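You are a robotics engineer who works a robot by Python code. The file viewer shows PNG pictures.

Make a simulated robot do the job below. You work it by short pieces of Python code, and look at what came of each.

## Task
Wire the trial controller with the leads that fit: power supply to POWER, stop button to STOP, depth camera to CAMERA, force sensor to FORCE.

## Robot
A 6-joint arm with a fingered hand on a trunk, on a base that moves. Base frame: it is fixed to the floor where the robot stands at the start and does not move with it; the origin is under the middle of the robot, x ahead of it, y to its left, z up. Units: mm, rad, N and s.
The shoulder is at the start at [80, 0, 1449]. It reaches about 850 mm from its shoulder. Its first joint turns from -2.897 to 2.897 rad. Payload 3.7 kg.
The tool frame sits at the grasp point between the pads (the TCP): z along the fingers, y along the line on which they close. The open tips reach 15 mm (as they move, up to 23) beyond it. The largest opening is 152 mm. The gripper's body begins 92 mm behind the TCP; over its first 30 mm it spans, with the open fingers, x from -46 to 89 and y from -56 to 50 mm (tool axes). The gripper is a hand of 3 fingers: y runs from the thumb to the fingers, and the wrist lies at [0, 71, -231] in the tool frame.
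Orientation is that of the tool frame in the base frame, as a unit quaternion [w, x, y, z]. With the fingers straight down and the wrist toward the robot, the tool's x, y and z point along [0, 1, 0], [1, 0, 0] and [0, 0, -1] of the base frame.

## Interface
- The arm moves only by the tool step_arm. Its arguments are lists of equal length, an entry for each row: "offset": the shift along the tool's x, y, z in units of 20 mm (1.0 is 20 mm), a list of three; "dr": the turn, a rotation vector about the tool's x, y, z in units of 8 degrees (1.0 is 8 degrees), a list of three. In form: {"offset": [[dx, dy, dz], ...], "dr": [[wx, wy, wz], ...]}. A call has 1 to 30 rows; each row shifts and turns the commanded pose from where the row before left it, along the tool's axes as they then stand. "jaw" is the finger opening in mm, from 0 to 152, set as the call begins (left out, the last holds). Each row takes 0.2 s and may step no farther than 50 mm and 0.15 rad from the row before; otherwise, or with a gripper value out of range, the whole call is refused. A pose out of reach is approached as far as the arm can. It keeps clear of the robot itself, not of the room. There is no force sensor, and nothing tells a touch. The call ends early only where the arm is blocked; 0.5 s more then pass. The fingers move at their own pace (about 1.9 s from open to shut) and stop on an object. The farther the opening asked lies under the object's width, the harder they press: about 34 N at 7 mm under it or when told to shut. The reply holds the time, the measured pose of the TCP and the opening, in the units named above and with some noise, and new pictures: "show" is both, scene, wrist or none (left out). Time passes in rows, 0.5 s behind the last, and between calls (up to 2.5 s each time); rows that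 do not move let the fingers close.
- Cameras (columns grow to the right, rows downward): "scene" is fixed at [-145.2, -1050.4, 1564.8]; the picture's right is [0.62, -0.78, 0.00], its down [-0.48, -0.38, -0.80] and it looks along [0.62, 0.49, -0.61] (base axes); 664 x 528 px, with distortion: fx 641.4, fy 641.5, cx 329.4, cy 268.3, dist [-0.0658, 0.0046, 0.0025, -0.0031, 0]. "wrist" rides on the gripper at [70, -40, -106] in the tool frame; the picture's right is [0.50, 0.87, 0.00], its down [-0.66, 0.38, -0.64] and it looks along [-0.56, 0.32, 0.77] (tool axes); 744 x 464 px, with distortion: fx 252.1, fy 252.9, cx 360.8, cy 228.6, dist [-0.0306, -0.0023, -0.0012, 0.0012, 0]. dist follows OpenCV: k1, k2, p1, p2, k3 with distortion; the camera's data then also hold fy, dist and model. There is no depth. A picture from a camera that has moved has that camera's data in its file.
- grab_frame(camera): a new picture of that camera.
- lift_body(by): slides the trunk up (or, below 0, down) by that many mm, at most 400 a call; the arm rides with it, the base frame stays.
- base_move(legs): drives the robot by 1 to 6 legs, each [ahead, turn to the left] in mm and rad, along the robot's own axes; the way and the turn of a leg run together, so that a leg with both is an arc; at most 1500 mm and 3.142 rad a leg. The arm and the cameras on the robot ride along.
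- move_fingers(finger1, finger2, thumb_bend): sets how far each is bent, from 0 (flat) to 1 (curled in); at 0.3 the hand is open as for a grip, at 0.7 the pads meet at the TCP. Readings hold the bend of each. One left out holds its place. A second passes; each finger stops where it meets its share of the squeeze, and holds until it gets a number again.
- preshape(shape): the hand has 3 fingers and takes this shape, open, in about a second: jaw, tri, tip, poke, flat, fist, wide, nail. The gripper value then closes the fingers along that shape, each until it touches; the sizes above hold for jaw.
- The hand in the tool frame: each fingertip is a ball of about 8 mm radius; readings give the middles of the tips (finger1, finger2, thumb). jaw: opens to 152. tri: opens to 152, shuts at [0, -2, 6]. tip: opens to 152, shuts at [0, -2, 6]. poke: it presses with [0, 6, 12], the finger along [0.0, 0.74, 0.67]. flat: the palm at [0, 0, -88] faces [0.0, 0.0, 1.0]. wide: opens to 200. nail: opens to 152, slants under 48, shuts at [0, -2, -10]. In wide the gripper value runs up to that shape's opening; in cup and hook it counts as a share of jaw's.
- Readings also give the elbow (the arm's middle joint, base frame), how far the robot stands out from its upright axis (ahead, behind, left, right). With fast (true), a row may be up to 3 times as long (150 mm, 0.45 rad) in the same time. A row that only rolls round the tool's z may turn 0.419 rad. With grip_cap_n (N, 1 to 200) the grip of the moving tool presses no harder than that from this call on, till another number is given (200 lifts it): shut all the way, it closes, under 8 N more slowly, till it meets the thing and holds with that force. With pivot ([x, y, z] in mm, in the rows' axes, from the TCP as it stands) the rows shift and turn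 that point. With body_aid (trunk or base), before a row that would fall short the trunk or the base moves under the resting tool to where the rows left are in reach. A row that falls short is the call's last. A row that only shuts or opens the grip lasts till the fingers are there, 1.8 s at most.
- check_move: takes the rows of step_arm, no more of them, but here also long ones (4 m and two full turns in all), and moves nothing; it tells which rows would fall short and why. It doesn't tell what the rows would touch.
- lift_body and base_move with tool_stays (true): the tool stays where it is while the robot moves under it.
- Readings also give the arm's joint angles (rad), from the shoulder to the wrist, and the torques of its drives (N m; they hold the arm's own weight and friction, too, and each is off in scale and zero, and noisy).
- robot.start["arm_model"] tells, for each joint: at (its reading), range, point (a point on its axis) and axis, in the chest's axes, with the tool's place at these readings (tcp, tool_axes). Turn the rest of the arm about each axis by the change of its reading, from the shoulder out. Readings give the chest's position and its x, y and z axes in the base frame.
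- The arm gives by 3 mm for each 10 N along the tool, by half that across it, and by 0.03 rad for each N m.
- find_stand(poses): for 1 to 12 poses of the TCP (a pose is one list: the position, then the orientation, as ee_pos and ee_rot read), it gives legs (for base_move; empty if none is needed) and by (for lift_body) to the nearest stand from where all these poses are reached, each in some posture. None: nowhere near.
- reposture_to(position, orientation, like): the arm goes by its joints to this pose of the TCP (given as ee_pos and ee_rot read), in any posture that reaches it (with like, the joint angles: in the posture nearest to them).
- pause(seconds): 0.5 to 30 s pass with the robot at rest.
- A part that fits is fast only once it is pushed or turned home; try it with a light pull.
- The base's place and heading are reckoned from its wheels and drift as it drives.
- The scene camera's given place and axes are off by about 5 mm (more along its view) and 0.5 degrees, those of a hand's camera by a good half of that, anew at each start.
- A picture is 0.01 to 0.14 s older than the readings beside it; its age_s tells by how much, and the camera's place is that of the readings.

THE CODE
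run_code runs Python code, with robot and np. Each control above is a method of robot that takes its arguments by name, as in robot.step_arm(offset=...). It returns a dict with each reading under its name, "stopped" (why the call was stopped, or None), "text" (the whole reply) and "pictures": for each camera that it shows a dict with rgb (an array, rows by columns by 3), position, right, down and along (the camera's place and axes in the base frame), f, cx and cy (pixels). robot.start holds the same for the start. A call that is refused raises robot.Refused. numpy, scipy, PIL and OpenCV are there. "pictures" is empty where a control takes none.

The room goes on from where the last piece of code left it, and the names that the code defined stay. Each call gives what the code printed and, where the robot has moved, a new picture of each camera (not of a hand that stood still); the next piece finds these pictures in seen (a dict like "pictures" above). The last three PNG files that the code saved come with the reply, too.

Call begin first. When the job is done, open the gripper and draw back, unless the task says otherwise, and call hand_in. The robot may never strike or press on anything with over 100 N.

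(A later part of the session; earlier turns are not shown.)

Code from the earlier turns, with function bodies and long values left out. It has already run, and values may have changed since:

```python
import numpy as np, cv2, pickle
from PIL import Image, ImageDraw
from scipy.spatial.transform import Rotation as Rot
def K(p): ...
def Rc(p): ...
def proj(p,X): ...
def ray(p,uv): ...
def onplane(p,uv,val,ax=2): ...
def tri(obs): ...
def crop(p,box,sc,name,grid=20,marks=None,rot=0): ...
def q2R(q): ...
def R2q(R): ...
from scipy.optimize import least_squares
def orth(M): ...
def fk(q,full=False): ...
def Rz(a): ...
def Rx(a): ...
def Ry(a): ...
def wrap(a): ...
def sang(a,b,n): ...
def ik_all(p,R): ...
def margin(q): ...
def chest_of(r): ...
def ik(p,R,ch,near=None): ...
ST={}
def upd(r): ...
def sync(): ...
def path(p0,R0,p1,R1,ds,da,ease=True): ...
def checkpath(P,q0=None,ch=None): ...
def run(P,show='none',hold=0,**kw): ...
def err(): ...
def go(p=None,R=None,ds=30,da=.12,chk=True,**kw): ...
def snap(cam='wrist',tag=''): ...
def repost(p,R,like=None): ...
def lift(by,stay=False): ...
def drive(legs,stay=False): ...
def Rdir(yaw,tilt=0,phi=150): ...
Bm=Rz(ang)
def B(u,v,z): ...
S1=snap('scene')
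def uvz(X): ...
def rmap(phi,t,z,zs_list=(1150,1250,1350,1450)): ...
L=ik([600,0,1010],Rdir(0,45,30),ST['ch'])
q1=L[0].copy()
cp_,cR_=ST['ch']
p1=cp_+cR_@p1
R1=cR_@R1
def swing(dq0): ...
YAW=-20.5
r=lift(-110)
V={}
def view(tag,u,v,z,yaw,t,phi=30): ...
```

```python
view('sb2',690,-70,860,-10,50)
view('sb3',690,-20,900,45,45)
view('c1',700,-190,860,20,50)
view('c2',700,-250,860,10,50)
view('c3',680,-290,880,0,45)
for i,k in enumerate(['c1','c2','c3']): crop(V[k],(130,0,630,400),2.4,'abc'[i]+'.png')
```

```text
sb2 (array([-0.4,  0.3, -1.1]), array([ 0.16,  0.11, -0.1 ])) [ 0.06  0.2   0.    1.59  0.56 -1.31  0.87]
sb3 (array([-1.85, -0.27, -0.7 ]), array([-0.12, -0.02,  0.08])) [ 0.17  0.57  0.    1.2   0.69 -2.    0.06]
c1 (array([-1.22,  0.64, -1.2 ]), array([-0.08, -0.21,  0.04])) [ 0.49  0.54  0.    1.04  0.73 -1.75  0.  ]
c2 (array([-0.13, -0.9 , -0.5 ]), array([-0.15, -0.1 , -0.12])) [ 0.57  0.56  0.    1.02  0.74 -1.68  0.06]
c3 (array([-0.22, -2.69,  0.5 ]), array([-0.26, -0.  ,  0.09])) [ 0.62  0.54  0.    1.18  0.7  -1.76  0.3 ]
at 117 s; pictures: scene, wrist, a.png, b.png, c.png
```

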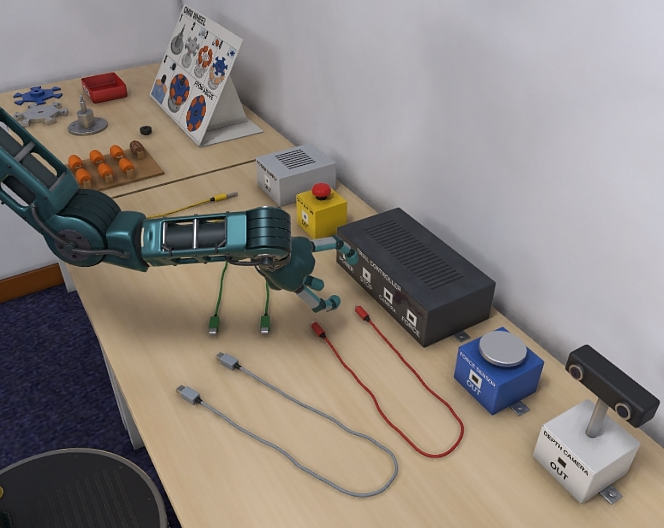

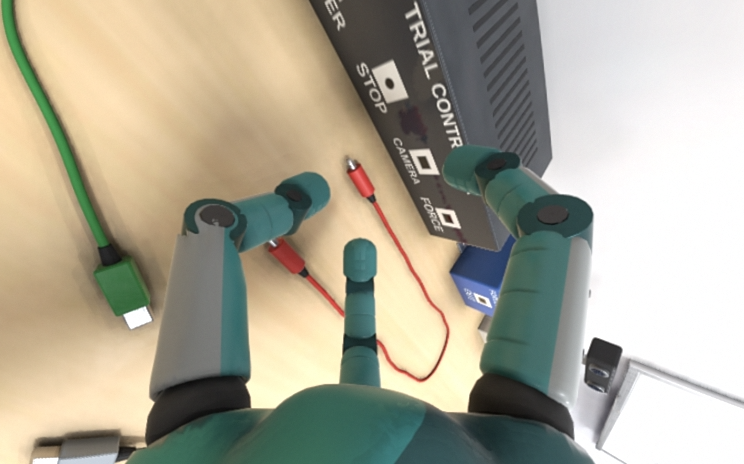

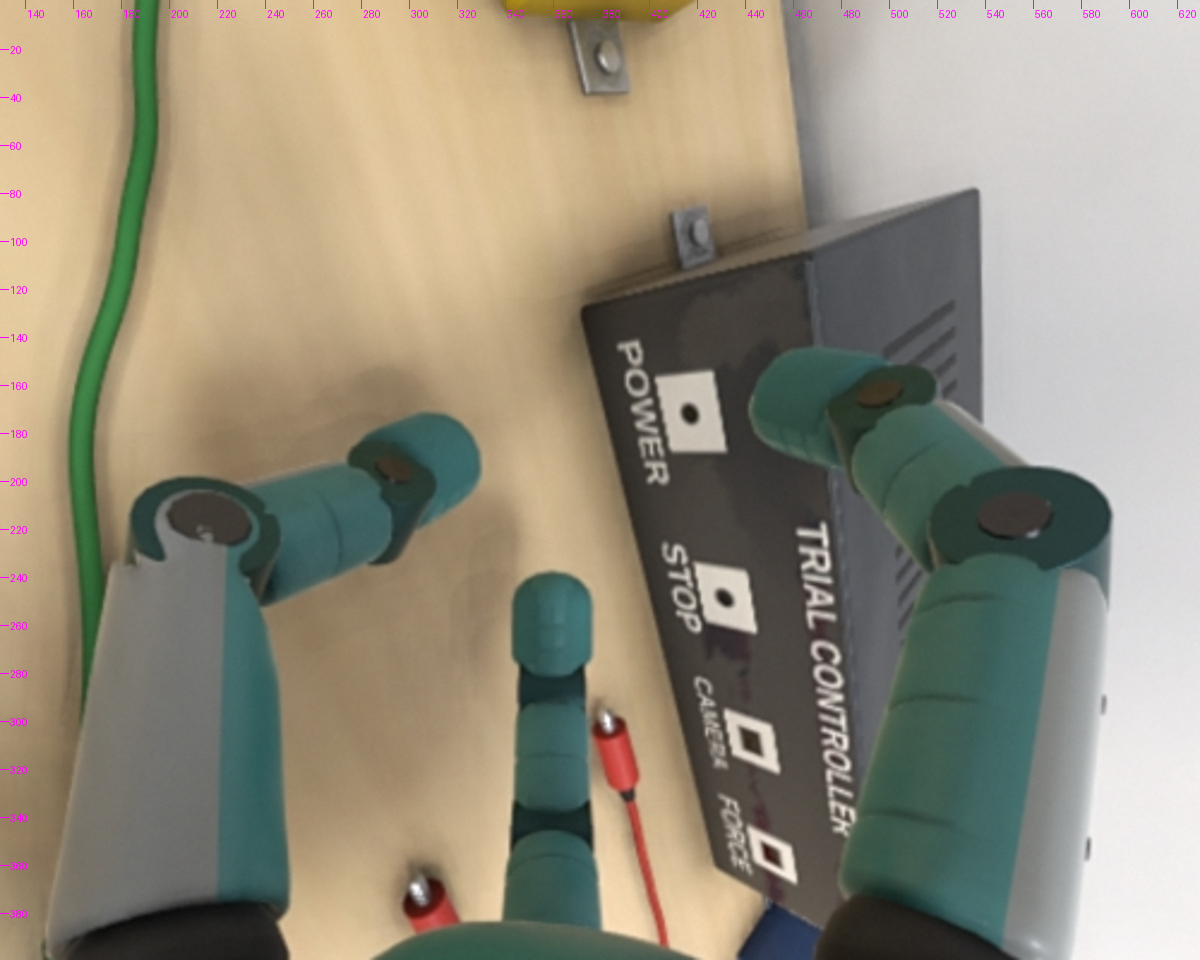

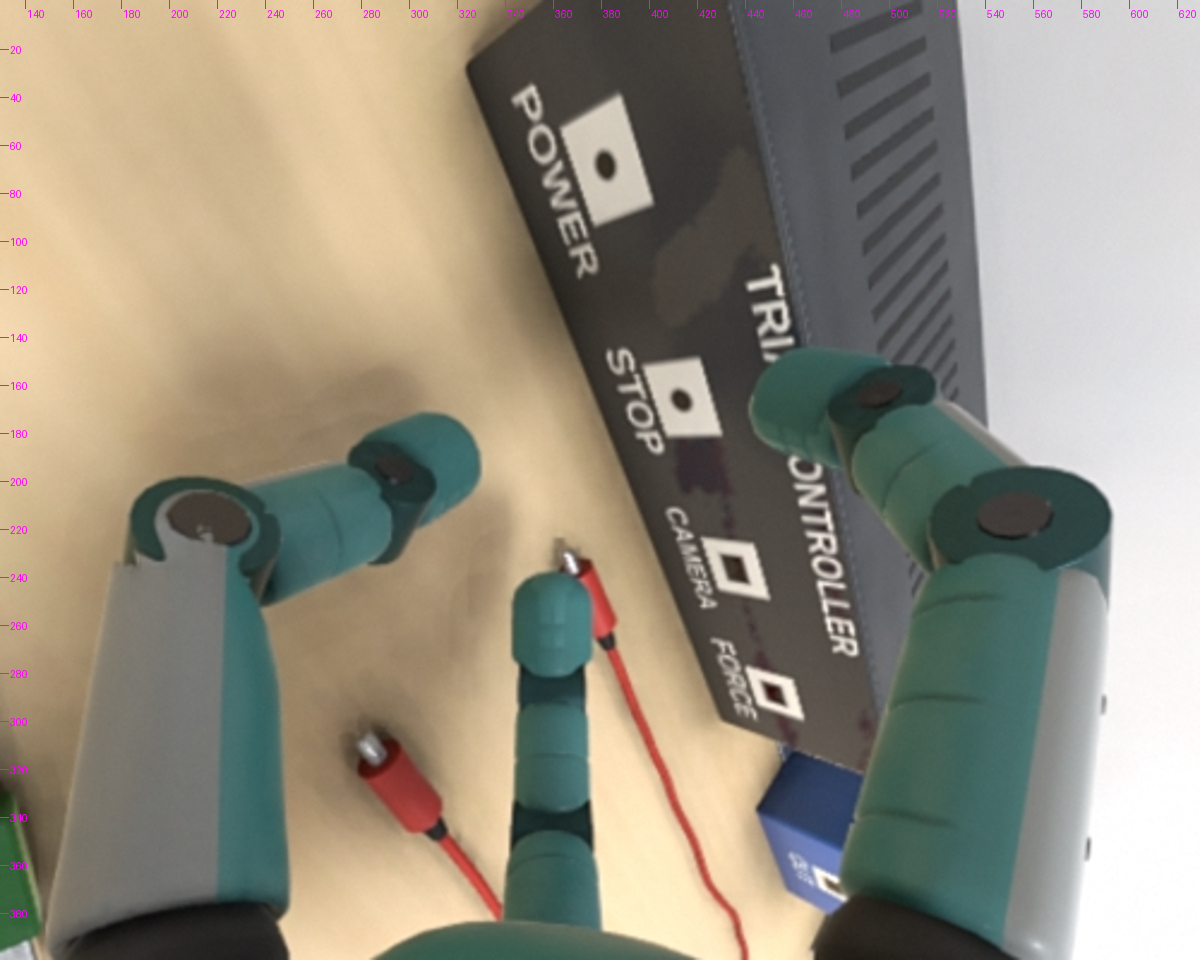

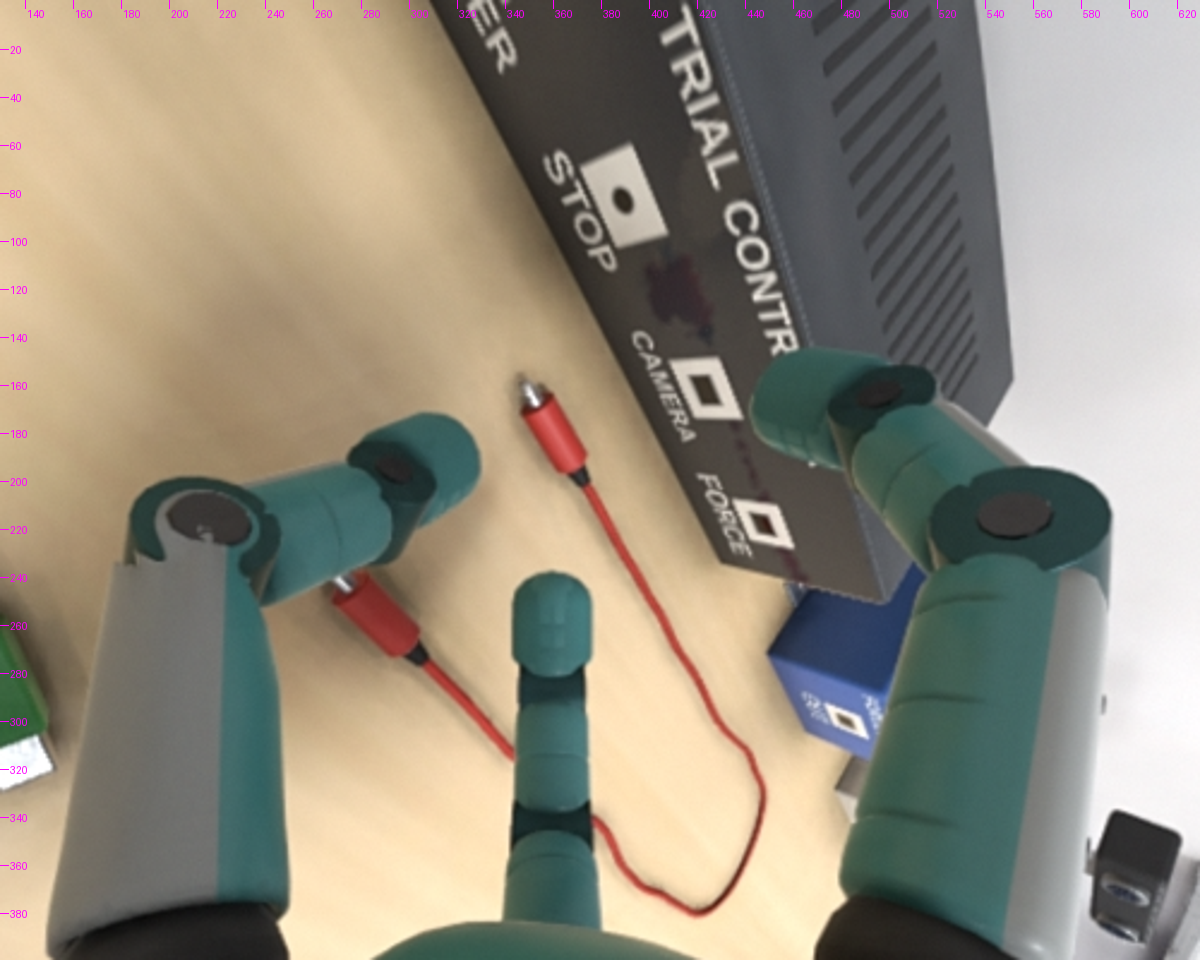

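```python
h4=r'''
from scipy import ndimage as ndi
def lin(rgb): return rgb.astype(np.float32)
def rect(p,c,ex,ey,half=20,ppm=8,hy=None):
    hy=hy or half
    gx=(np.arange(-half*ppm,half*ppm+1))/ppm; gy=(np.arange(-hy*ppm,hy*ppm+1))/ppm
    X=c+gx[None,:,None]*ex+gy[:,None,None]*ey
    uv=proj(p,X.reshape(-1,3)).reshape(len(gy),len(gx),2).astype(np.float32)
    return cv2.remap(p['rgb'].astype(np.float32),uv[...,0],uv[...,1],cv2.INTER_CUBIC)
def plate(p,c,n,ppm=8,half=20):
    "returns dict corners px (TL,TR,BR,BL), hole px, hole size"
    ey=np.array([0,0,-1.]); ex=np.cross(ey,n)
    im=rect(p,c,ex,ey,half,ppm); g=im.min(2); N=g.shape[0]; o=N//2
    gs=ndi.gaussian_filter(g,2)
    w=6*ppm; sub=gs[o-w:o+w,o-w:o+w]; lo=sub.min(); hi=np.percentile(gs[o-9*ppm:o+9*ppm,o-9*ppm:o+9*ppm],75)
    if hi-lo<50: return None
    lab,nl=ndi.label(gs<(lo+hi)/2); best=None
    for l in range(1,nl+1):
        m=lab==l; a=m.sum()/ppm**2
        if 10<a<170:
            cy,cx=ndi.center_of_mass(m); d=np.hypot(cx-o,cy-o)/ppm
            if d<6 and (best is None or d<best[0]): best=(d,m,cx,cy,a)
    if best is None: return None
    _,m,cx,cy,a=best
    ring=ndi.binary_dilation(m,iterations=2*ppm)&~ndi.binary_dilation(m,iterations=int(1.3*ppm)); hi=np.median(g[ring]); lo=np.percentile(g[m],30)
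    wgt=np.clip(((hi-g)/(hi-lo)-.2)/.6,0,1)*ndi.binary_dilation(m,iterations=ppm); cy,cx=ndi.center_of_mass(wgt); a=wgt.sum()/ppm**2
    to3=lambda x,y:c+(x-o)/ppm*ex+(y-o)/ppm*ey
    wx=wgt[int(cy)-ppm//2:int(cy)+ppm//2+1].sum(1).mean()/ppm; wy=wgt[:,int(cx)-ppm//2:int(cx)+ppm//2+1].sum(0).mean()/ppm
    res={'hole':proj(p,to3(cx,cy)),'area':a,'w':wx,'h':wy,'im':im,'X':to3(cx,cy)}
    lines=[]; gg=ndi.gaussian_filter(im.min(2),1.5)
    for d in ((0,-1),(1,0),(0,1),(-1,0)):
        d=np.array(d,float); t=np.array([-d[1],d[0]]); P=[]
        for s_ in np.arange(-8,8.1,1):
            rr=np.arange(9.,13.5,.0625); Q=np.array([cx,cy])+ppm*(s_*t+rr[:,None]*d)
            f=ndi.map_coordinates(gg,[Q[:,1],Q[:,0]],order=1); df=np.gradient(f); k=df.argmin()
            if df[k]<-0.5 and 3<k<len(rr)-4:
                sl=slice(max(0,k-10),k+11); ww=np.clip(-df[sl]+df[k]*.4,0,None); P.append((s_,(rr[sl]*ww).sum()/ww.sum()))
        if len(P)<10: return res
        P=np.array(P); co=np.polyfit(P[:,0],P[:,1],1); e=np.abs(np.polyval(co,P[:,0])-P[:,1]); k=e<max(.12,np.median(e)*2.5)
        co=np.polyfit(P[k,0],P[k,1],1)
        if np.median(e)>.2 or abs(co[0])>.1: return res
        lines.append((d-co[0]*t,co[1]))
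    C=[]
    for i in range(4):
        (n1,d1),(n2,d2)=lines[i-1],lines[i]; xy=np.linalg.solve([n1,n2],[d1,d2]); C.append(to3(cx+xy[0]*ppm,cy+xy[1]*ppm))
    C=np.array(C); res['corners']=proj(p,C); res['size']=(np.linalg.norm(C[1]-C[0]+C[2]-C[3])/2,np.linalg.norm(C[3]-C[0]+C[2]-C[1])/2)
    return res
'''
open('h4.py','w').write(h4); exec(h4)
G0={'PS':tri([(V['ps1'],(386.5,89)),(V['ps2'],(413,139.5))]),'SB':tri([(V['ps1'],(437,278)),(V['sb1'],(418.5,172.5))]),
'POWER':tri([(V['c1'],(417,172)),(V['c2'],(381.5,68))]),'STOP':tri([(V['c1'],(431.5,248.5)),(V['c2'],(413.5,166)),(V['c3'],(389,83))]),
'CAMERA':tri([(V['c1'],(443,308.5)),(V['c2'],(436,236.5)),(V['c3'],(423.5,162))]),'FORCE':tri([(V['c1'],(451.5,356)),(V['c2'],(452,288.5)),(V['c3'],(447,217.5))])}
for k,(X,e) in G0.items(): print(k,uvz(X),np.array(e).tolist())
SK={k:v[0] for k,v in G0.items()}
nU=B(1,0,0)
def infov(p,X,m=15):
    if (X-p['position'])@p['along']<30: return False
    uv=proj(p,X); return m<uv[0]<p['rgb'].shape[1]-m and m<uv[1]<p['rgb'].shape[0]-m
tiles=[]
for k,X in SK.items():
    for t,p in V.items():
        if not infov(p,X): continue
        d=plate(p,X,nU)
        if d is None: continue
        print(k,t,'w %.2f h %.2f a %.1f'%(d['w'],d['h'],d['area']),d.get('size'),uvz(d['X']))
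        im=np.clip(d['im'],0,255).astype(np.uint8)[::2,::2].copy(); cv2.putText(im,k+' '+t,(2,12),0,.4,(255,0,255)); tiles.append(im)
while len(tiles)%8: tiles.append(tiles[0]*0)
Image.fromarray(np.vstack([np.hstack(tiles[i:i+8]) for i in range(0,len(tiles),8)])).save('a.png')
```

```text
PS [771.5 150.  849.6] [[0.8, 0.2], [-0.7, -0.4]]
SB [781.7 -28.4 838.1] [[0.8, -0.1], [-1.1, 0.1]]
POWER [ 781.3 -194.5  837.1] [[-0.3, 0.1], [0.3, -0.2]]
STOP [ 779.9 -264.2  837.1] [[-0.4, 0.3], [0.1, -0.2], [0.3, -0.3]]
CAMERA [ 778.5 -334.2  837.3] [[-0.7, 0.3], [0.3, -0.1], [0.4, -0.4]]
FORCE [ 775.6 -402.   838.3] [[-0.8, 0.3], [0.5, -0.0], [0.3, -0.4]]
PS ps1 w 6.12 h 5.97 a 29.2 None [771.5 150.1 848.9]
PS ps2 w 5.98 h 5.84 a 28.0 None [771.5 149.4 850.1]
SB ps1 w 7.28 h 7.10 a 41.2 None [781.7 -29.3 837. ]
SB ps2 w 7.25 h 7.08 a 40.9 None [781.7 -25.  840.1]
SB sb1 w 7.42 h 7.24 a 42.9 (np.float64(25.676453960392102), np.float64(22.088976587735477)) [781.7 -28.7 839. ]
SB sb2 w 7.81 h 7.60 a 46.5 (np.float64(26.068724102014638), np.float64(22.378878967931634)) [781.7 -28.4 837.3]
SB sb3 w 7.25 h 6.99 a 40.3 None [781.7 -29.  839.5]
POWER sb1 w 6.38 h 6.39 a 32.3 None [ 781.3 -193.9  836.7]
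POWER sb2 w 6.95 h 6.42 a 35.5 None [ 781.3 -197.   834.4]
POWER c1 w 6.67 h 6.50 a 34.6 None [ 781.3 -194.4  837.3]
POWER c2 w 6.89 h 6.72 a 36.6 (np.float64(25.884061024685863), np.float64(22.226202832524837)) [ 781.3 -194.9  836.8]
STOP sb1 w 7.32 h 7.07 a 41.5 None [ 779.9 -263.4  836.7]
STOP sb2 w 7.47 h 7.29 a 43.2 None [ 779.9 -268.   834.2]
STOP c1 w 7.46 h 7.10 a 42.2 None [ 779.9 -264.1  837.4]
STOP c2 w 7.77 h 7.48 a 45.6 None [ 779.9 -264.6  836.7]
STOP c3 w 7.89 h 7.55 a 46.9 None [ 779.9 -264.5  836.6]
CAMERA sb2 w 11.72 h 8.58 a 90.1 None [ 778.5 -339.1  834.4]
CAMERA c1 w 12.98 h 9.03 a 117.2 None [ 778.5 -333.6  837.5]
CAMERA c2 w 13.18 h 9.10 a 119.2 None [ 778.5 -334.6  836.6]
CAMERA c3 w 13.30 h 9.16 a 122.6 None [ 778.5 -334.9  836.5]
FORCE c1 w 12.42 h 8.52 a 104.8 None [ 775.6 -400.8  838.6]
FORCE c2 w 12.43 h 8.52 a 106.5 None [ 775.6 -402.4  837.6]
FORCE c3 w 12.78 h 8.87 a 113.6 None [ 775.6 -403.4  837.9]
at 117 s; pictures: a.png
```

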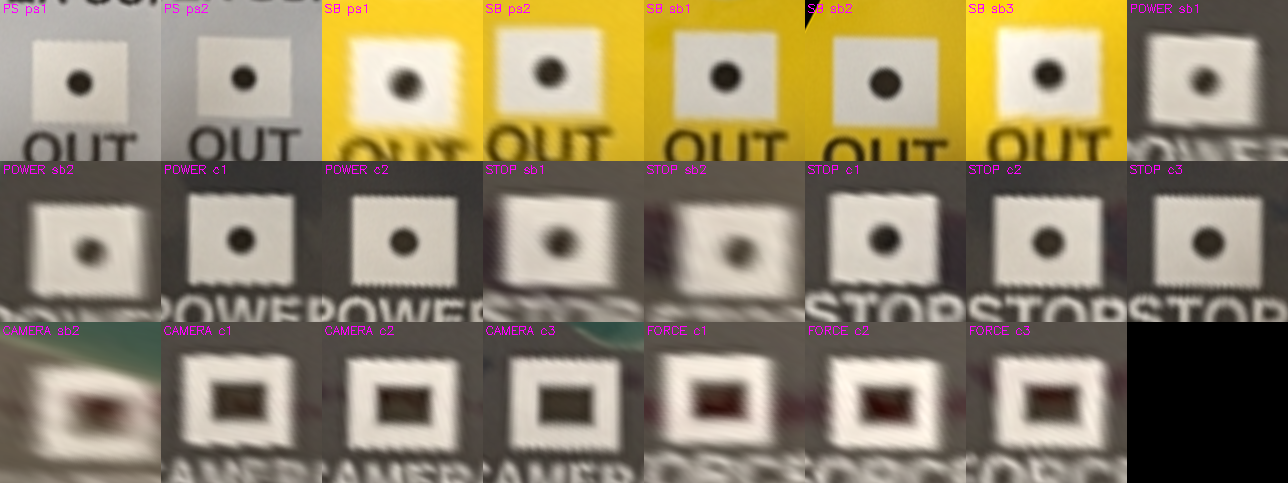

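```python
h4=h4.replace("for s_ in np.arange(-8,8.1,1):\n            rr=np.arange(9.,13.5,.0625)","for s_ in np.arange(-8,8.1,1)*(1 if d[0] else 1.25):\n            rr=np.arange(-2.5,2.5,.0625)+(13 if d[0] else 11)")
open('h4.py','w').write(h4); exec(h4)
h5=r'''
HE=np.zeros(6)
def cal(p,he=None,d=None):
    he=HE if he is None else he
    if 'raw' in p: p=p['raw']
    R=Rc(p); pos=p['position']+R.T@he[:3]; R2=Rot.from_rotvec(he[3:]).as_matrix().T@R
    if d is not None:
        D=Rot.from_rotvec(d[3:]).as_matrix(); c=p['tp']; pos=c+D@(pos-c)+d[:3]; R2=R2@D.T
    o=dict(p); o.update(position=pos,right=R2[0],down=R2[1],along=R2[2],raw=p); return o
def fproj(p,X):
    Y=(np.atleast_2d(X)-p['position'])@np.array([p['right'],p['down'],p['along']]).T
    x=Y[:,0]/Y[:,2];y=Y[:,1]/Y[:,2];r2=x*x+y*y;k1,k2,p1,p2,k3=p['dist'];f=1+k1*r2+k2*r2*r2
    return np.c_[p['f']*(x*f+2*p1*x*y+p2*(r2+2*x*x))+p['cx'],p['fy']*(y*f+p1*(r2+2*y*y)+2*p2*x*y)+p['cy']]
def platepts(X,yaw,w=26,h=22):
    ex=np.array([np.sin(yaw),-np.cos(yaw),0]); ez=np.array([0,0,1.])
    return np.array([X,X-ex*w/2+ez*h/2,X+ex*w/2+ez*h/2,X+ex*w/2-ez*h/2,X-ex*w/2-ez*h/2])
def nvec(yaw): return np.array([np.cos(yaw),np.sin(yaw),0])
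'''
open('h5.py','w').write(h5); exec(h5)
DEV={'PS':'PS','SB':'SB','POWER':'C','STOP':'C','CAMERA':'C','FORCE':'C','FS':'FS','DC':'DC'}
DY={d:np.radians(-21) for d in set(DEV.values())}
def collect(views,keys):
    obs=[]
    for t,p in views.items():
        pc=cal(p)
        for k in keys:
            X=SK[k]; n=nvec(DY[DEV[k]]); dv=X-pc['position']; dist=np.linalg.norm(dv)
            if not infov(pc,X) or dist>330 or dv@n/dist<.3: continue
            d=plate(pc,X,n)
            if d is None or (k!='PS' and k!='DC' and 'corners' not in d): continue
            uv=np.vstack([d['hole'],d['corners']]) if 'corners' in d else d['hole'][None]
            obs.append((t,k,uv,d))
    return obs
def BA(views,obs,fit_he=True,sp=.3,sr=.001,verbose=True):
    global HE
    ks=sorted({o[1] for o in obs}); ds=sorted({DEV[k] for k in ks}); ts=sorted({o[0] for o in obs})
    x0=np.r_[HE,np.ravel([SK[k] for k in ks]),[DY[d] for d in ds],np.zeros(6*len(ts))]; he0=HE.copy()
    def un(x):
        i=6+3*len(ks); j=i+len(ds)
        return x[:6],dict(zip(ks,x[6:i].reshape(-1,3))),dict(zip(ds,x[i:j])),dict(zip(ts,x[j:].reshape(-1,6)))
    def f(x,ret=False):
        he,S,Y,D=un(x); C={t:cal(views[t],he,D[t]) for t in ts}; E=[]
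        for t,k,uv,_ in obs: E.append((fproj(C[t],platepts(S[k],Y[DEV[k]])[:len(uv)])-uv).ravel())
        if ret: return E
        pr=he/np.r_[3,3,3,.006,.006,.006] if fit_he else (he-he0)*1e4
        return np.r_[np.concatenate(E)/.15,pr,np.ravel([D[t]/np.r_[sp,sp,sp,sr,sr,sr] for t in ts]),[(Y[d]-np.radians(-21))/.1 for d in ds]]
    s=least_squares(f,x0,x_scale='jac',loss='soft_l1'); he,S,Y,D=un(s.x); HE=he.copy(); SK.update(S); DY.update(Y)
    cov=np.linalg.inv(s.jac.T@s.jac); sd=np.sqrt(np.diag(cov))
    if verbose:
        print('HE',he[:3],np.degrees(he[3:]),'sd',sd[:3],np.degrees(sd[3:6])); print('rms',np.sqrt(np.mean(np.concatenate(f(s.x,True))**2)))
        for k in ks: print(k,uvz(S[k]),'yaw %.2f'%np.degrees(Y[DEV[k]]))
        for t in ts: print(t,D[t][:3],np.degrees(D[t][3:]),sum(o[0]==t for o in obs))
    return D
for it in range(2):
    obs=collect(V,list(SK)); D=BA(V,obs,verbose=it==1)
for t,k,uv,d in obs: print(t,k,'%.2f %.2f'%(d['w'],d['h']),np.round(d.get('size',0),2))
```

```text
HE [-3.123 -3.435 -2.261] [0.051 0.483 0.021] sd [3.742 2.127 2.996] [0.241 0.207 0.261]
rms 0.17976464202335368
CAMERA [ 776.3 -327.5  839.9] yaw -21.11
POWER [ 781.  -190.2  837.9] yaw -21.11
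PS [776.5 154.5 845.1] yaw -21.00
SB [782.  -23.6 838.9] yaw -20.89
STOP [ 777.8 -258.6  839.5] yaw -21.11
c1 [-0.167 -0.39   0.095] [-0.008 -0.003 -0.01 ] 1
c2 [0.135 0.008 0.196] [-0.001 -0.013  0.004] 2
c3 [ 0.023  0.357 -0.481] [0.003 0.019 0.008] 2
ps1 [ 0.072 -0.194  0.175] [-0.    -0.01  -0.011] 1
ps2 [-0.072  0.194 -0.175] [-0.     0.008  0.009] 1
sb2 [-0. -0. -0.] [-0.003 -0.007 -0.   ] 1
ps1 PS 6.34 6.13 0
ps2 PS 6.26 6.05 0
sb2 SB 7.70 7.49 [25.93 22.13]
c1 STOP 7.31 7.00 [26.32 21.98]
c2 POWER 6.87 6.64 [25.88 22.04]
c2 STOP 7.60 7.33 [25.94 21.92]
c3 STOP 7.70 7.35 [26.08 21.99]
c3 CAMERA 12.84 8.90 [26.21 21.87]
at 117 s; pictures: none, as the robot has not moved
```

```python
print('_' , h4[h4.find('lines=[]'):h4.find('C=[]')])
p=cal(V['c1']); im=rect(p,SK['POWER'],np.cross([0,0,-1.],nvec(DY['C'])),np.array([0,0,-1.]))
Image.fromarray(np.clip(im,0,255).astype(np.uint8)).resize((642,642)).save('a.png')
g=im.min(2); print(g[160,30:80].round()); print(g[50:100,160].round())
crop(V['c1'],(395,145,445,200),12,'b.png')
```

```text
_ lines=[]; gg=ndi.gaussian_filter(im.min(2),1.5)
    for d in ((0,-1),(1,0),(0,1),(-1,0)):
        d=np.array(d,float); t=np.array([-d[1],d[0]]); P=[]
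        for s_ in np.arange(-8,8.1,1)*(1 if d[0] else 1.25):
            rr=np.arange(-2.5,2.5,.0625)+(13 if d[0] else 11); Q=np.array([cx,cy])+ppm*(s_*t+rr[:,None]*d)
            f=ndi.map_coordinates(gg,[Q[:,1],Q[:,0]],order=1); df=np.gradient(f); k=df.argmin()
            if df[k]<-0.5 and 3<k<len(rr)-4:
                sl=slice(max(0,k-10),k+11); ww=np.clip(-df[sl]+df[k]*.4,0,None); P.append((s_,(rr[sl]*ww).sum()/ww.sum()))
        if len(P)<10: return res
        P=np.array(P); co=np.polyfit(P[:,0],P[:,1],1); e=np.abs(np.polyval(co,P[:,0])-P[:,1]); k=e<max(.12,np.median(e)*2.5)
        co=np.polyfit(P[k,0],P[k,1],1)
        if np.median(e)>.2 or abs(co[0])>.1: return res
        lines.append((d-co[0]*t,co[1]))
    
[ 53.  53.  53.  53.  53.  53.  52.  52.  52.  53.  54.  54.  55.  55.  58.  62.  67.  73.  78.  84.  90. 101. 113. 123. 132. 142. 151. 159. 168. 175. 178.
 179. 180. 181. 183. 184. 184. 183. 183. 182. 182. 183. 183. 183. 183. 183. 183. 183. 183. 183.]
[ 50.  50.  49.  49.  49.  48.  48.  47.  46.  45.  43.  43.  43.  46.  49.  52.  55.  59.  64.  71.  82.  94. 103. 115. 126. 135. 146. 157. 165. 172. 176.
 178. 180. 182. 184. 186. 187. 186. 186. 184. 183. 183. 183. 183. 183. 183. 182. 182. 182. 182.]
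at 117 s; pictures: a.png, b.png
```

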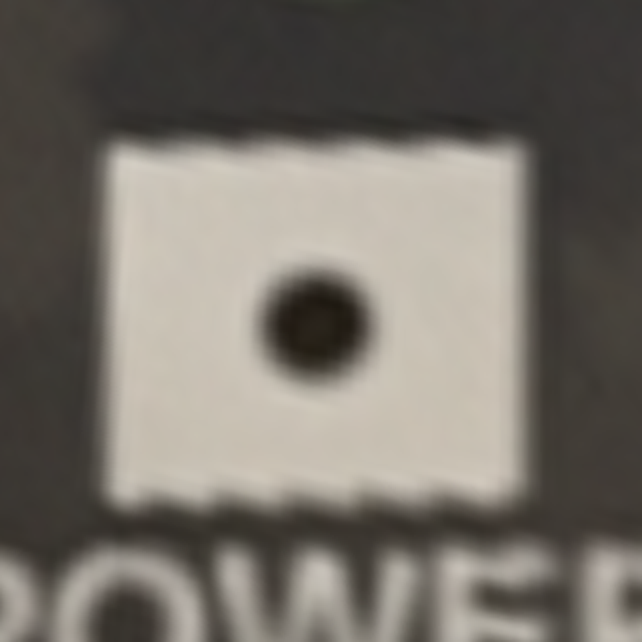

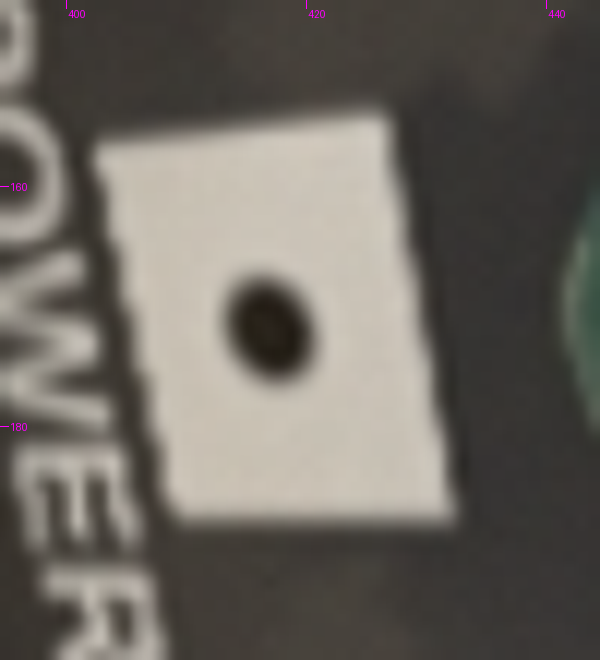

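```python
h4=h4.replace("k=e<max(.12,np.median(e)*2.5)","k=e<max(.6,np.median(e)*2.5)").replace("np.median(e)>.2 or","np.median(e)>.45 or")
h4=h4.replace("gg=ndi.gaussian_filter(im.min(2),1.5)","gg=ndi.gaussian_filter(im,(1.5,1.5,0))")
h4=h4.replace("f=ndi.map_coordinates(gg,[Q[:,1],Q[:,0]],order=1); df","f=np.array([ndi.map_coordinates(gg[...,j],[Q[:,1],Q[:,0]],order=1) for j in range(3)]); dc=f[:,:15].mean(1)-f[:,-20:-8].mean(1); f=dc@f/max(np.linalg.norm(dc),1e-6); df")
open('h4.py','w').write(h4); exec(h4)
for it in range(2):
    obs=collect(V,list(SK)); D=BA(V,obs,verbose=it==1)
for t,k,uv,d in obs: print(t,k,'%.2f %.2f'%(d['w'],d['h']),np.round(d.get('size',0),2))
# device tops from the scene picture
print(uvz(onplane(cal(V['c2']),(325,28),800)))
crop(S1,(430,300,664,528),5,'a.png')
```

```text
HE [-2.207 -4.285 -3.445] [-0.098  0.531  0.107] sd [2.699 1.074 2.803] [0.114 0.11  0.096]
rms 0.19252038107576233
CAMERA [ 776.3 -326.4  841.4] yaw -21.06
FORCE [ 774.9 -395.1  841.7] yaw -21.06
POWER [ 781.3 -189.6  839.2] yaw -21.06
PS [779.6 154.7 844.6] yaw -21.00
SB [782.8 -23.9 840.2] yaw -21.10
STOP [ 778.3 -258.1  840.7] yaw -21.06
c1 [ 0.092 -0.131 -0.163] [ 0.05  -0.02   0.018] 4
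c2 [0.061 0.442 0.112] [-0.032  0.014  0.008] 4
c3 [ 0.103  0.679 -0.975] [0.067 0.004 0.   ] 3
ps1 [ 0.082 -0.245  0.215] [-0.    -0.012 -0.013] 1
ps2 [-0.497 -0.187 -0.018] [-0.028  0.008 -0.005] 2
sb1 [0.106 0.168 0.176] [-0.037 -0.008  0.014] 2
sb2 [-0.202 -0.269  0.016] [-0.008 -0.008 -0.034] 2
ps1 PS 6.44 6.25 0
ps2 PS 6.37 6.16 0
ps2 SB 7.29 7.17 [26.41 22.77]
sb1 SB 7.48 7.28 [25.92 22.26]
sb1 POWER 6.28 6.39 [26.52 22.26]
sb2 SB 7.70 7.50 [25.93 22.15]
sb2 POWER 6.67 6.30 [25.87 22.49]
c1 POWER 6.66 6.48 [26.05 22.26]
c1 STOP 7.32 7.02 [26.34 22.04]
c1 CAMERA 12.59 8.90 [26.01 22.07]
c1 FORCE 12.10 8.49 [25.82 22.08]
c2 POWER 6.86 6.66 [25.88 22.08]
c2 STOP 7.59 7.33 [25.91 21.89]
c2 CAMERA 12.74 8.89 [26.1  21.85]
c2 FORCE 12.07 8.44 [25.83 21.8 ]
c3 STOP 7.67 7.34 [25.96 21.97]
c3 CAMERA 12.78 8.87 [26.08 21.85]
c3 FORCE 12.32 8.70 [25.71 21.79]
[ 785.9 -152.   800. ]
at 117 s; pictures: a.png
```

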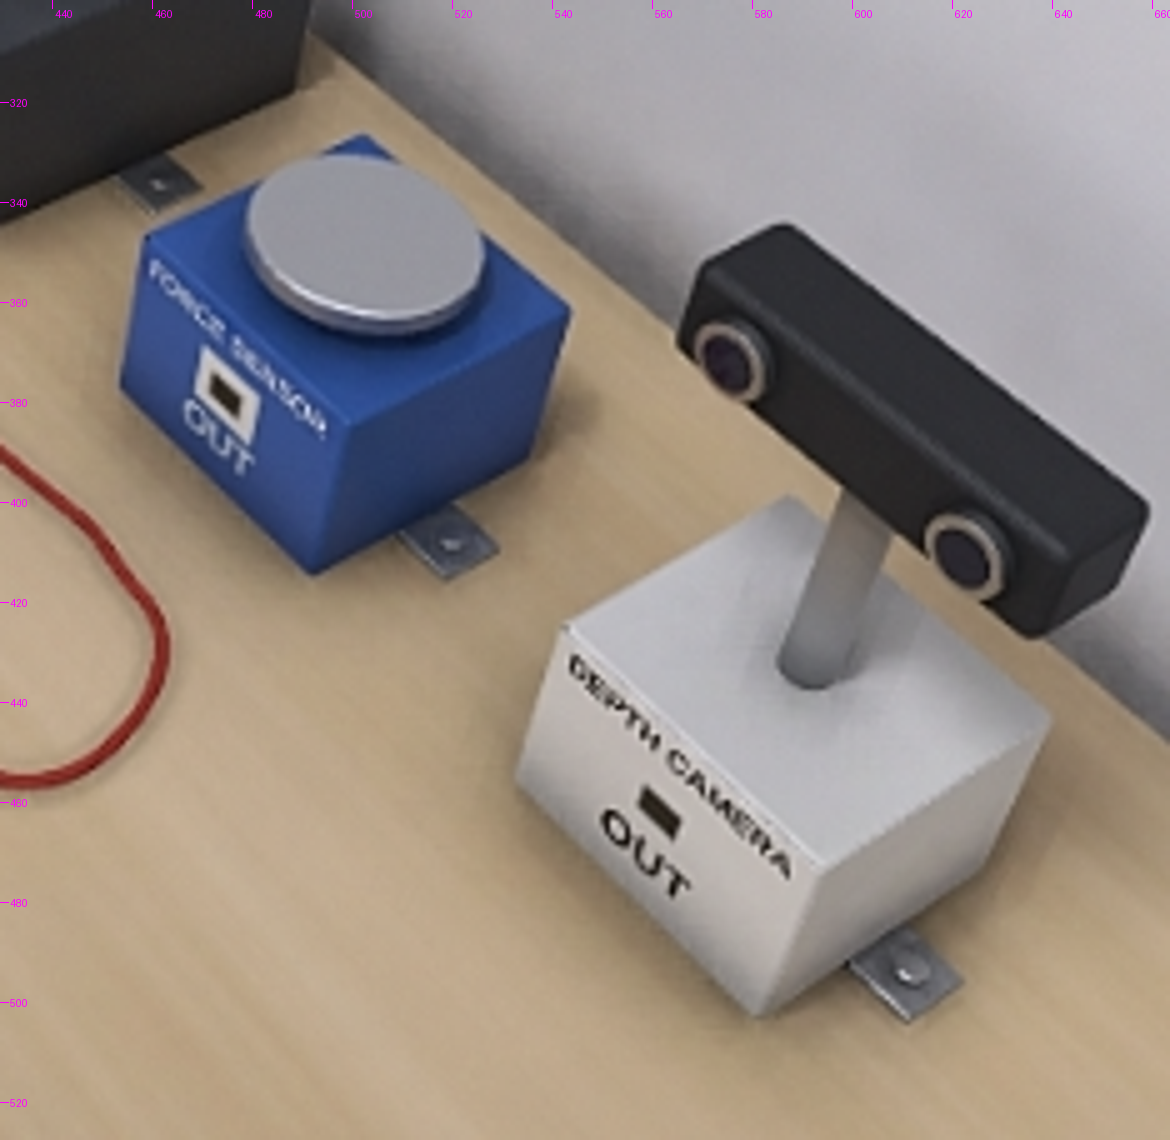

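```python
def onu(p,uv,u):
    d=np.atleast_2d(ray(p,uv)); o=np.array(p['position']); n=B(1,0,0); t=(u-o@n)/(d@n); return uvz(o+d*t[:,None]).squeeze()
for k,(b1,b2,t1,t2,bk) in {'DC':((532.5,455.5),(581,503),(542.5,424.5),(594,472.5),(640,443)),'FS':((453,376.5),(492,414),(458,346.5),(499.5,384.5),(543.5,361.5)),
  'C':((336,260.5),(424,346.5),(336.5,228),(428,310.5),(495,282)),'SB':((296.5,219),(314.5,239.5),(295.8,194.5),(314.5,210),(346,201)),'PS':((257,184),(280,205),(255.5,158),(279.5,177.5),(335,162))}.items():
    P=uvz(onplane(S1,[b1,b2],800)); T=np.array([onu(S1,t1,P[0,0]),onu(S1,t2,P[1,0])]); print(k,P.tolist(),T.tolist(),uvz(onplane(S1,bk,T[1,2])))
    if k=='DC':
        c=uvz(onplane(S1,(592.5,432),T[1,2])); print(' post',c,' head',onu(S1,[(564.5,368.5),(636,427),(569.5,353),(642,410.5)],c[0]-15).tolist())
    if k=='SB': print(' mush',onu(S1,[(321,188)],P[0,0]+35))
```

```text
DC [[766.6, -711.6, 800.0], [766.4, -803.0, 800.0]] [[766.6, -711.6, 869.1], [766.4, -802.7, 868.5]] [ 856.5 -805.3  868.5]
 post [ 816.  -757.6  868.5]  head [[801.0, -696.9, 946.7], [801.0, -813.2, 947.1], [801.0, -697.0, 975.7], [801.0, -811.6, 976.0]]
FS [[768.9, -531.7, 800.0], [769.4, -623.3, 800.0]] [[768.9, -531.4, 867.1], [769.4, -623.9, 866.4]] [ 859.6 -625.2  866.4]
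C [[774.1, -166.1, 800.0], [771.8, -452.2, 800.0]] [[774.1, -167.1, 878.5], [771.8, -451.0, 880.1]] [ 917.6 -453.2  880.1]
SB [[781.3, 8.3, 800.0], [774.8, -80.2, 800.0]] [[781.3, 7.5, 862.6], [774.8, -82.3, 873.8]] [848.  -86.2 873.8]
 mush [816.3 -39.  890.9]
PS [[776.0, 191.7, 800.0], [777.9, 78.8, 800.0]] [[776.0, 188.8, 870.5], [777.9, 73.9, 873.2]] [919.6  71.3 873.2]
at 117 s; pictures: none, as the robot has not moved
```

```python
h6=r'''
TZ=800.
BOX=[(772,922,75,205,875),(775,850,-75,18,875),(795,840,-52,-5,902),(770,920,-452,-150,882),(765,860,-628,-520,888),(762,858,-808,-700,872),(803,828,-772,-740,950),(795,835,-818,-685,980),(960,2000,-3000,3000,3000)]
def hand_spheres(tips=None):
    tips=np.array(ST['r']['fingertips']) if tips is None else np.array(tips); S=[]
    for t,a in zip(tips,(30,150,-90)):
        e=np.array([np.cos(np.radians(a)),np.sin(np.radians(a)),0]); r=t@e
        kr,kz,dr_,dz=[np.interp(r,[8,16,37,84,116],v) for v in ([44,48,60,67,76],[-43,-43,-48,-52,-60],[19,26,46,78,99],[-19,-18,-20,-23,-40])]
        ez=np.array([0,0,1.]); kn=e*kr+ez*kz; di=e*dr_+ez*dz; ba=e*39-ez*92
        S+=[(t,8.5),((t+di)/2,9),(di,9),((di+kn)/2,9),(kn,11),((kn+ba)/2,11),(ba,14)]
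    S+=[(np.array([0,0,-128.]),50),(np.array([70,-40,-110.]),22),(np.array([0,25,-177.]),48),(np.array([0,71,-231.]),60)]
    return np.array([s[0] for s in S]),np.array([s[1] for s in S])
def clear(p,R,q=None,tips=None,skip_tips=False):
    C,rad=hand_spheres(tips); 
    if skip_tips: k=np.ones(len(C),bool); k[[7,8,14,15]]=False; C=C[k]; rad=rad[k]
    C=p+C@R.T
    if q is not None:
        cp,cR=ST['ch']; J=cp+fk(q,True)[2]@cR.T; C=np.vstack([C,J[2],(J[2]+J[4])/2]); rad=np.r_[rad,80,50]
    U=C@Bm; best=np.min(np.where(U[:,0]>230,U[:,2]-rad-TZ,999))
    for u0,u1,v0,v1,z1 in BOX:
        d=np.linalg.norm(np.c_[np.maximum(0,np.maximum(u0-U[:,0],U[:,0]-u1)),np.maximum(0,np.maximum(v0-U[:,1],U[:,1]-v1)),np.maximum(0,U[:,2]-z1)],axis=1)-rad
        best=min(best,d.min())
    return best
def plan(p,R,p0=None,R0=None,q0=None):
    P=path(ST['cp'] if p0 is None else p0,ST['cR'] if R0 is None else R0,np.array(p,float),R,20,.1); q=ST['q'] if q0 is None else q0; m=9;c=999
    for pp,RR in P:
        L=ik(pp,RR,ST['ch'],q)
        if not L or np.abs(L[0]-q).max()>.6: return None
        q=L[0]; m=min(m,margin(q)); c=min(c,clear(pp,RR,q))
    return m,c,q
def sgo(p=None,R=None,minc=15,**kw):
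    p=ST['cp'] if p is None else np.array(p,float); R=ST['cR'] if R is None else R
    r=plan(p,R)
    if r is None or r[1]<minc or r[0]<.02: raise RuntimeError('unsafe %s'%(r,))
    return go(p,R,**kw)
'''
open('h6.py','w').write(h6); exec(h6)
cands=[('k1',690,-220,900,0,30,90),('k2',670,-260,890,-30,25,120),('k3',660,-200,900,-50,15,150),('k4',700,-200,880,-15,25,60),('k5',690,-130,880,-25,45,60),
 ('k6',680,-180,890,10,65,0),('k7',680,-150,880,0,65,-30),('k8',680,-60,880,-5,60,-30),('k9',690,-10,890,20,35,45),('k10',690,120,890,0,30,90),('k11',690,130,880,20,60,0),('k12',690,100,870,0,45,45)]
p0,R0,q0=ST['cp'],ST['cR'],ST['q']
for tag,u,v,z,yaw,t,phi in cands:
    p=B(u,v,z);R=Rdir(YAW+yaw,t,phi); r=plan(p,R,p0,R0,q0); print(tag,r)
    if r: p0,R0,q0=p,R,r[2]
```

```text
k1 None
k2 None
k3 None
k4 (np.float64(0.06171681317386879), np.float64(13.51281755016943), array([ 0.283,  0.694,  0.   ,  1.07 ,  0.346, -1.945,  0.516]))
k5 (np.float64(0.07021388034806475), np.float64(15.175512904225908), array([ 0.077,  0.34 ,  0.   ,  1.584,  0.255, -1.661,  0.798]))
k6 (np.float64(0.35542694985292966), np.float64(43.45950781958454), array([ 0.566,  0.264,  0.   ,  1.322,  1.24 , -1.505,  0.33 ]))
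k7 (np.float64(0.5211458357756458), np.float64(38.62730544440626), array([ 0.422,  0.086,  0.   ,  1.403,  1.583, -1.022,  0.592]))
k8 (np.float64(0.9796792284177904), np.float64(39.01562750487176), array([ 0.078, -0.005,  0.   ,  1.586,  1.371, -0.604,  0.887]))
k9 (np.float64(0.04773064239561209), np.float64(44.2839924023923), array([ 0.016,  0.511,  0.   ,  1.381,  0.505, -1.959,  0.44 ]))
k10 (np.float64(0.026513074385206892), np.float64(49.48146014442445), array([-0.405,  0.701,  0.   ,  1.096,  0.073, -1.957,  0.418]))
k11 (np.float64(0.05712528777462622), np.float64(47.565390309173495), array([-0.206,  0.208,  0.   ,  1.434,  1.051, -1.012,  0.711]))
k12 (np.float64(0.5427667559121332), np.float64(40.493380873091546), array([-0.318,  0.367,  0.   ,  1.473,  0.377, -1.464,  0.934]))
at 117 s; pictures: none, as the robot has not moved
```

```python
def view(tag,u,v,z,yaw,t,phi=30,minc=10):
    sgo(B(u,v,z),Rdir(YAW+yaw,t,phi),hold=3,minc=minc); V[tag]=snap(tag=tag); print(tag,err(),ST['q'].round(2)); return V[tag]
for c in cands[3:]: view(*c)
for it in range(2):
    obs=collect(V,list(SK)); D=BA(V,obs,verbose=it==1)
Image.fromarray(np.vstack([np.hstack([V['k%d'%(4+3*j+i)]['rgb'][::2,::2] for i in range(3)]) for j in range(3)])).save('a.png')
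```

```text
k4 (array([0.21, 0.23, 1.4 ]), array([ 0.19, -0.25,  0.05])) [ 0.28  0.69  0.    1.08  0.35 -1.95  0.51]
k5 (array([-1.21, -1.25, -2.2 ]), array([-0.08,  0.06,  0.02])) [ 0.08  0.34  0.    1.58  0.25 -1.66  0.8 ]
k6 (array([-1.36, -0.81,  0.8 ]), array([-0.25,  0.04,  0.  ])) [ 0.57  0.26  0.    1.33  1.24 -1.51  0.33]
k7 (array([-1.16,  0.11, -0.8 ]), array([-0.  , -0.2 , -0.03])) [ 0.42  0.08  0.    1.4   1.59 -1.02  0.58]
k8 (array([-1.13, -1.73, -2.1 ]), array([ 0.09, -0.4 ,  0.09])) [ 0.08 -0.01  0.    1.58  1.4  -0.61  0.86]
k9 (array([ 0.22, -0.06, -0.9 ]), array([ 0.16,  0.08, -0.09])) [ 0.02  0.51  0.    1.38  0.51 -1.96  0.44]
k10 (array([-2.49, -0.77, -1.5 ]), array([ 0.09,  0.07, -0.23])) [-0.41  0.7   0.    1.1   0.07 -1.96  0.42]
k11 (array([-0.82, -2.06,  0.3 ]), array([-0.17,  0.16, -0.13])) [-0.21  0.21  0.    1.44  1.04 -1.01  0.72]
k12 (array([-1.12,  0.71,  0.7 ]), array([-0.09, -0.03, -0.04])) [-0.32  0.36  0.    1.48  0.38 -1.46  0.94]
HE [-1.745 -2.634 -2.915] [ 0.138  0.367 -0.076] sd [0.468 0.588 0.642] [0.082 0.073 0.072]
rms 0.2403026353189967
CAMERA [ 776.3 -326.4  841. ] yaw -20.92
FORCE [ 775.2 -395.3  841.2] yaw -20.92
POWER [ 779.8 -189.2  839.7] yaw -20.92
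PS [785.9 153.9 838.6] yaw -21.00
SB [783.  -25.8 839.1] yaw -21.34
STOP [ 777.7 -257.8  840.6] yaw -20.92
c1 [-0.039  0.864  0.114] [ 0.01  -0.015 -0.001] 4
c2 [0.007 1.566 0.55 ] [-0.071  0.006  0.043] 4
c3 [ 0.391  1.341 -0.641] [0.011 0.009 0.037] 3
k11 [ 0.139 -0.168  0.218] [-0.005 -0.015 -0.009] 1
k12 [-0.734 -0.009 -0.097] [ 0.012  0.004 -0.038] 2
k4 [-0.149  1.544 -1.641] [ 0.212 -0.005 -0.094] 3
k5 [ 0.295 -0.128  0.52 ] [-0.017 -0.02   0.008] 1
k6 [ 1.01   0.069 -0.842] [ 0.019 -0.019  0.026] 4
k7 [0.292 0.221 0.103] [ 0.057 -0.064  0.006] 4
k8 [-0.439 -0.183 -0.207] [-0.021  0.018  0.022] 3
k9 [ 0.854 -0.007  0.092] [-0.006 -0.013  0.041] 1
ps1 [ 0.12  -0.19   0.259] [-0.001 -0.015 -0.012] 1
ps2 [-1.551 -0.47  -0.136] [-0.051  0.02   0.004] 2
sb1 [-0.43  -0.592  0.041] [-0.066  0.012 -0.02 ] 2
sb2 [-0.376 -1.294  0.008] [-0.033 -0.001 -0.128] 2
at 139 s; pictures: scene, wrist, a.png
```

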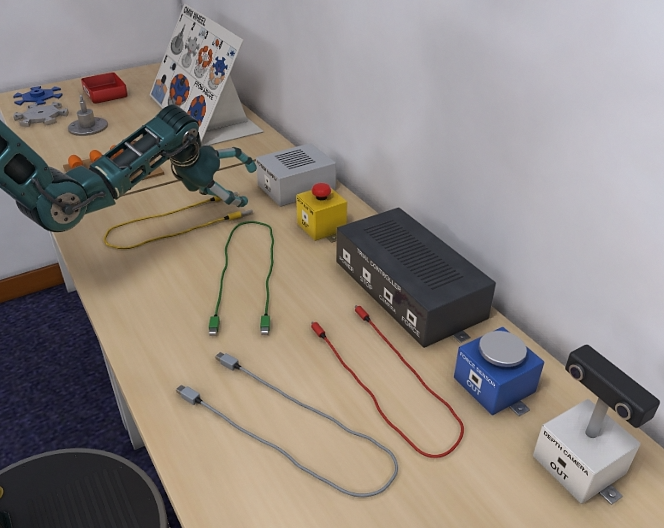

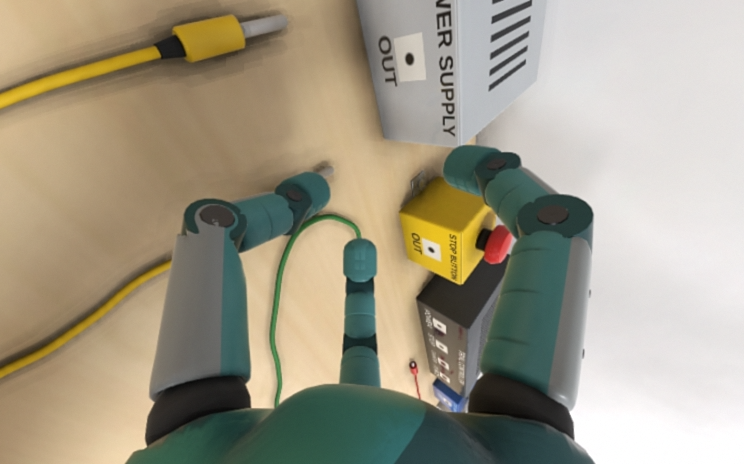

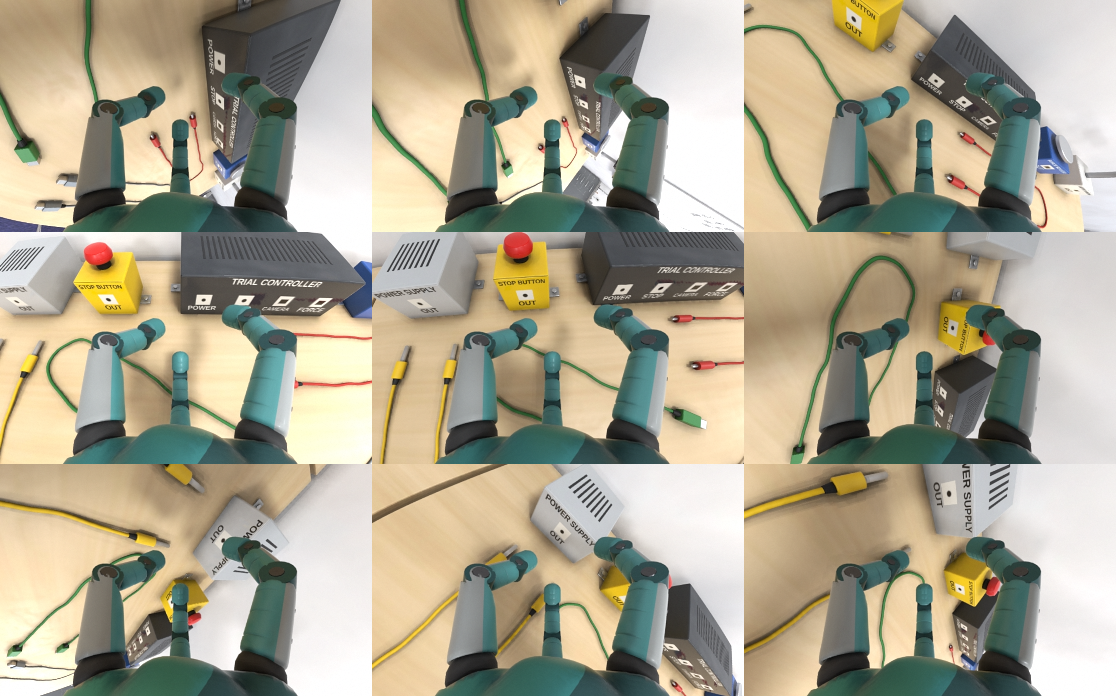

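```python
for t,p in V.items():
    print(t,(p['tR'].T@(p['position']-p['tp'])).round(2),(Rc(p)@p['tR'])[2].round(4),p['age_s'])
h5+=r'''
MR=orth(np.array([[.5,.866,0],[-.6628,.3829,-.6435],[-.5576,.3214,.7654]])); MP=np.array([70.3,-40.3,-106.3])
def camat(p0,tp,tR,he=None):
    he=HE if he is None else he
    Rt=Rot.from_rotvec(he[3:]).as_matrix().T@MR; pt=MP+MR.T@he[:3]; R2=Rt@tR.T
    o=dict(p0); o.update(position=tp+tR@pt,right=R2[0],down=R2[1],along=R2[2]); return o
def cal(p,he=None,d=None):
    tp,tR=p['cp'],p['cR']
    if d is not None: tp=tp+d[:3]; tR=Rot.from_rotvec(d[3:]).as_matrix()@tR
    return camat(p,tp,tR,he)
'''
open('h5.py','w').write(h5); he=HE.copy(); exec(h5); HE=he
for it in range(2):
    obs=collect(V,list(SK)); D=BA(V,obs,verbose=it==1)
```

```text
ps1 [  69.33  -40.31 -106.93] [-0.558  0.321  0.765] 0.048
ps2 [  70.11  -39.8  -104.7 ] [-0.557  0.322  0.765] 0.019
sb1 [  68.12  -39.93 -104.71] [-0.555  0.321  0.767] 0.025
sb2 [  69.92  -41.1  -105.47] [-0.557  0.323  0.765] 0.032
sb3 [  69.74  -40.72 -104.24] [-0.557  0.323  0.765] 0.04
c1 [  70.09  -39.82 -105.1 ] [-0.558  0.322  0.765] 0.046
c2 [  69.95  -40.37 -106.16] [-0.557  0.32   0.766] 0.032
c3 [  68.88  -41.42 -106.41] [-0.556  0.32   0.767] 0.019
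k4 [  69.37  -40.98 -106.36] [-0.557  0.325  0.764] 0.025
k5 [  70.61  -41.35 -106.65] [-0.558  0.323  0.765] 0.031
k6 [  68.33  -40.98 -106.64] [-0.555  0.321  0.767] 0.023
k7 [  68.2   -39.57 -105.16] [-0.558  0.324  0.764] 0.046
k8 [  68.71  -40.76 -107.03] [-0.557  0.323  0.766] 0.018
k9 [  68.22  -41.53 -106.33] [-0.555  0.324  0.766] 0.03
k10 [  71.86  -39.48 -105.1 ] [-0.558  0.322  0.764] 0.036
k11 [  67.85  -41.66 -104.83] [-0.558  0.323  0.764] 0.031
k12 [  69.3   -40.68 -105.02] [-0.556  0.323  0.766] 0.021
HE [-0.245 -2.375 -2.575] [ 0.062  0.284 -0.003] sd [0.447 0.582 0.551] [0.079 0.073 0.071]
rms 0.2373246323921555
CAMERA [ 777.  -326.9  842.9] yaw -20.98
FORCE [ 775.7 -395.4  843.1] yaw -20.98
POWER [ 780.2 -189.8  842.1] yaw -20.98
PS [788.5 153.4 839.7] yaw -21.00
SB [784.  -26.4 841.3] yaw -21.43
STOP [ 778.7 -258.5  842.5] yaw -20.98
c1 [ 0.087  0.938 -0.218] [-0.025  0.009  0.112] 4
c2 [0.297 0.996 1.288] [ 0.027 -0.036 -0.007] 4
c3 [ 0.283 -0.1   -0.009] [-0.049  0.004  0.065] 3
k11 [-0.188 -0.778 -0.064] [-0.007  0.008 -0.02 ] 1
k12 [-0.091  0.079 -0.173] [-0.     0.013  0.006] 1
k4 [-0.061  0.909  0.019] [ 0.039 -0.017 -0.065] 3
k5 [-0.753  0.034  0.003] [-0.009  0.007 -0.056] 2
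k6 [-0.04   0.22   0.702] [-0.125 -0.022  0.129] 4
k7 [ 0.413  0.473 -0.391] [ 0.091 -0.029 -0.028] 4
k8 [-0.011 -1.301 -0.154] [ 0.076 -0.032 -0.023] 3
k9 [-0.121  0.008 -0.188] [ 0.032  0.001 -0.015] 1
ps1 [ 0.257 -0.187  1.061] [ 0.    -0.024 -0.013] 1
ps2 [-0.868 -0.282  0.92 ] [-0.281  0.003 -0.001] 2
sb1 [ 0.187 -1.451 -0.097] [-0.174  0.017  0.133] 2
sb2 [-0.068 -0.084 -0.158] [-0.005  0.001 -0.116] 2
at 139 s; pictures: none, as the robot has not moved
```

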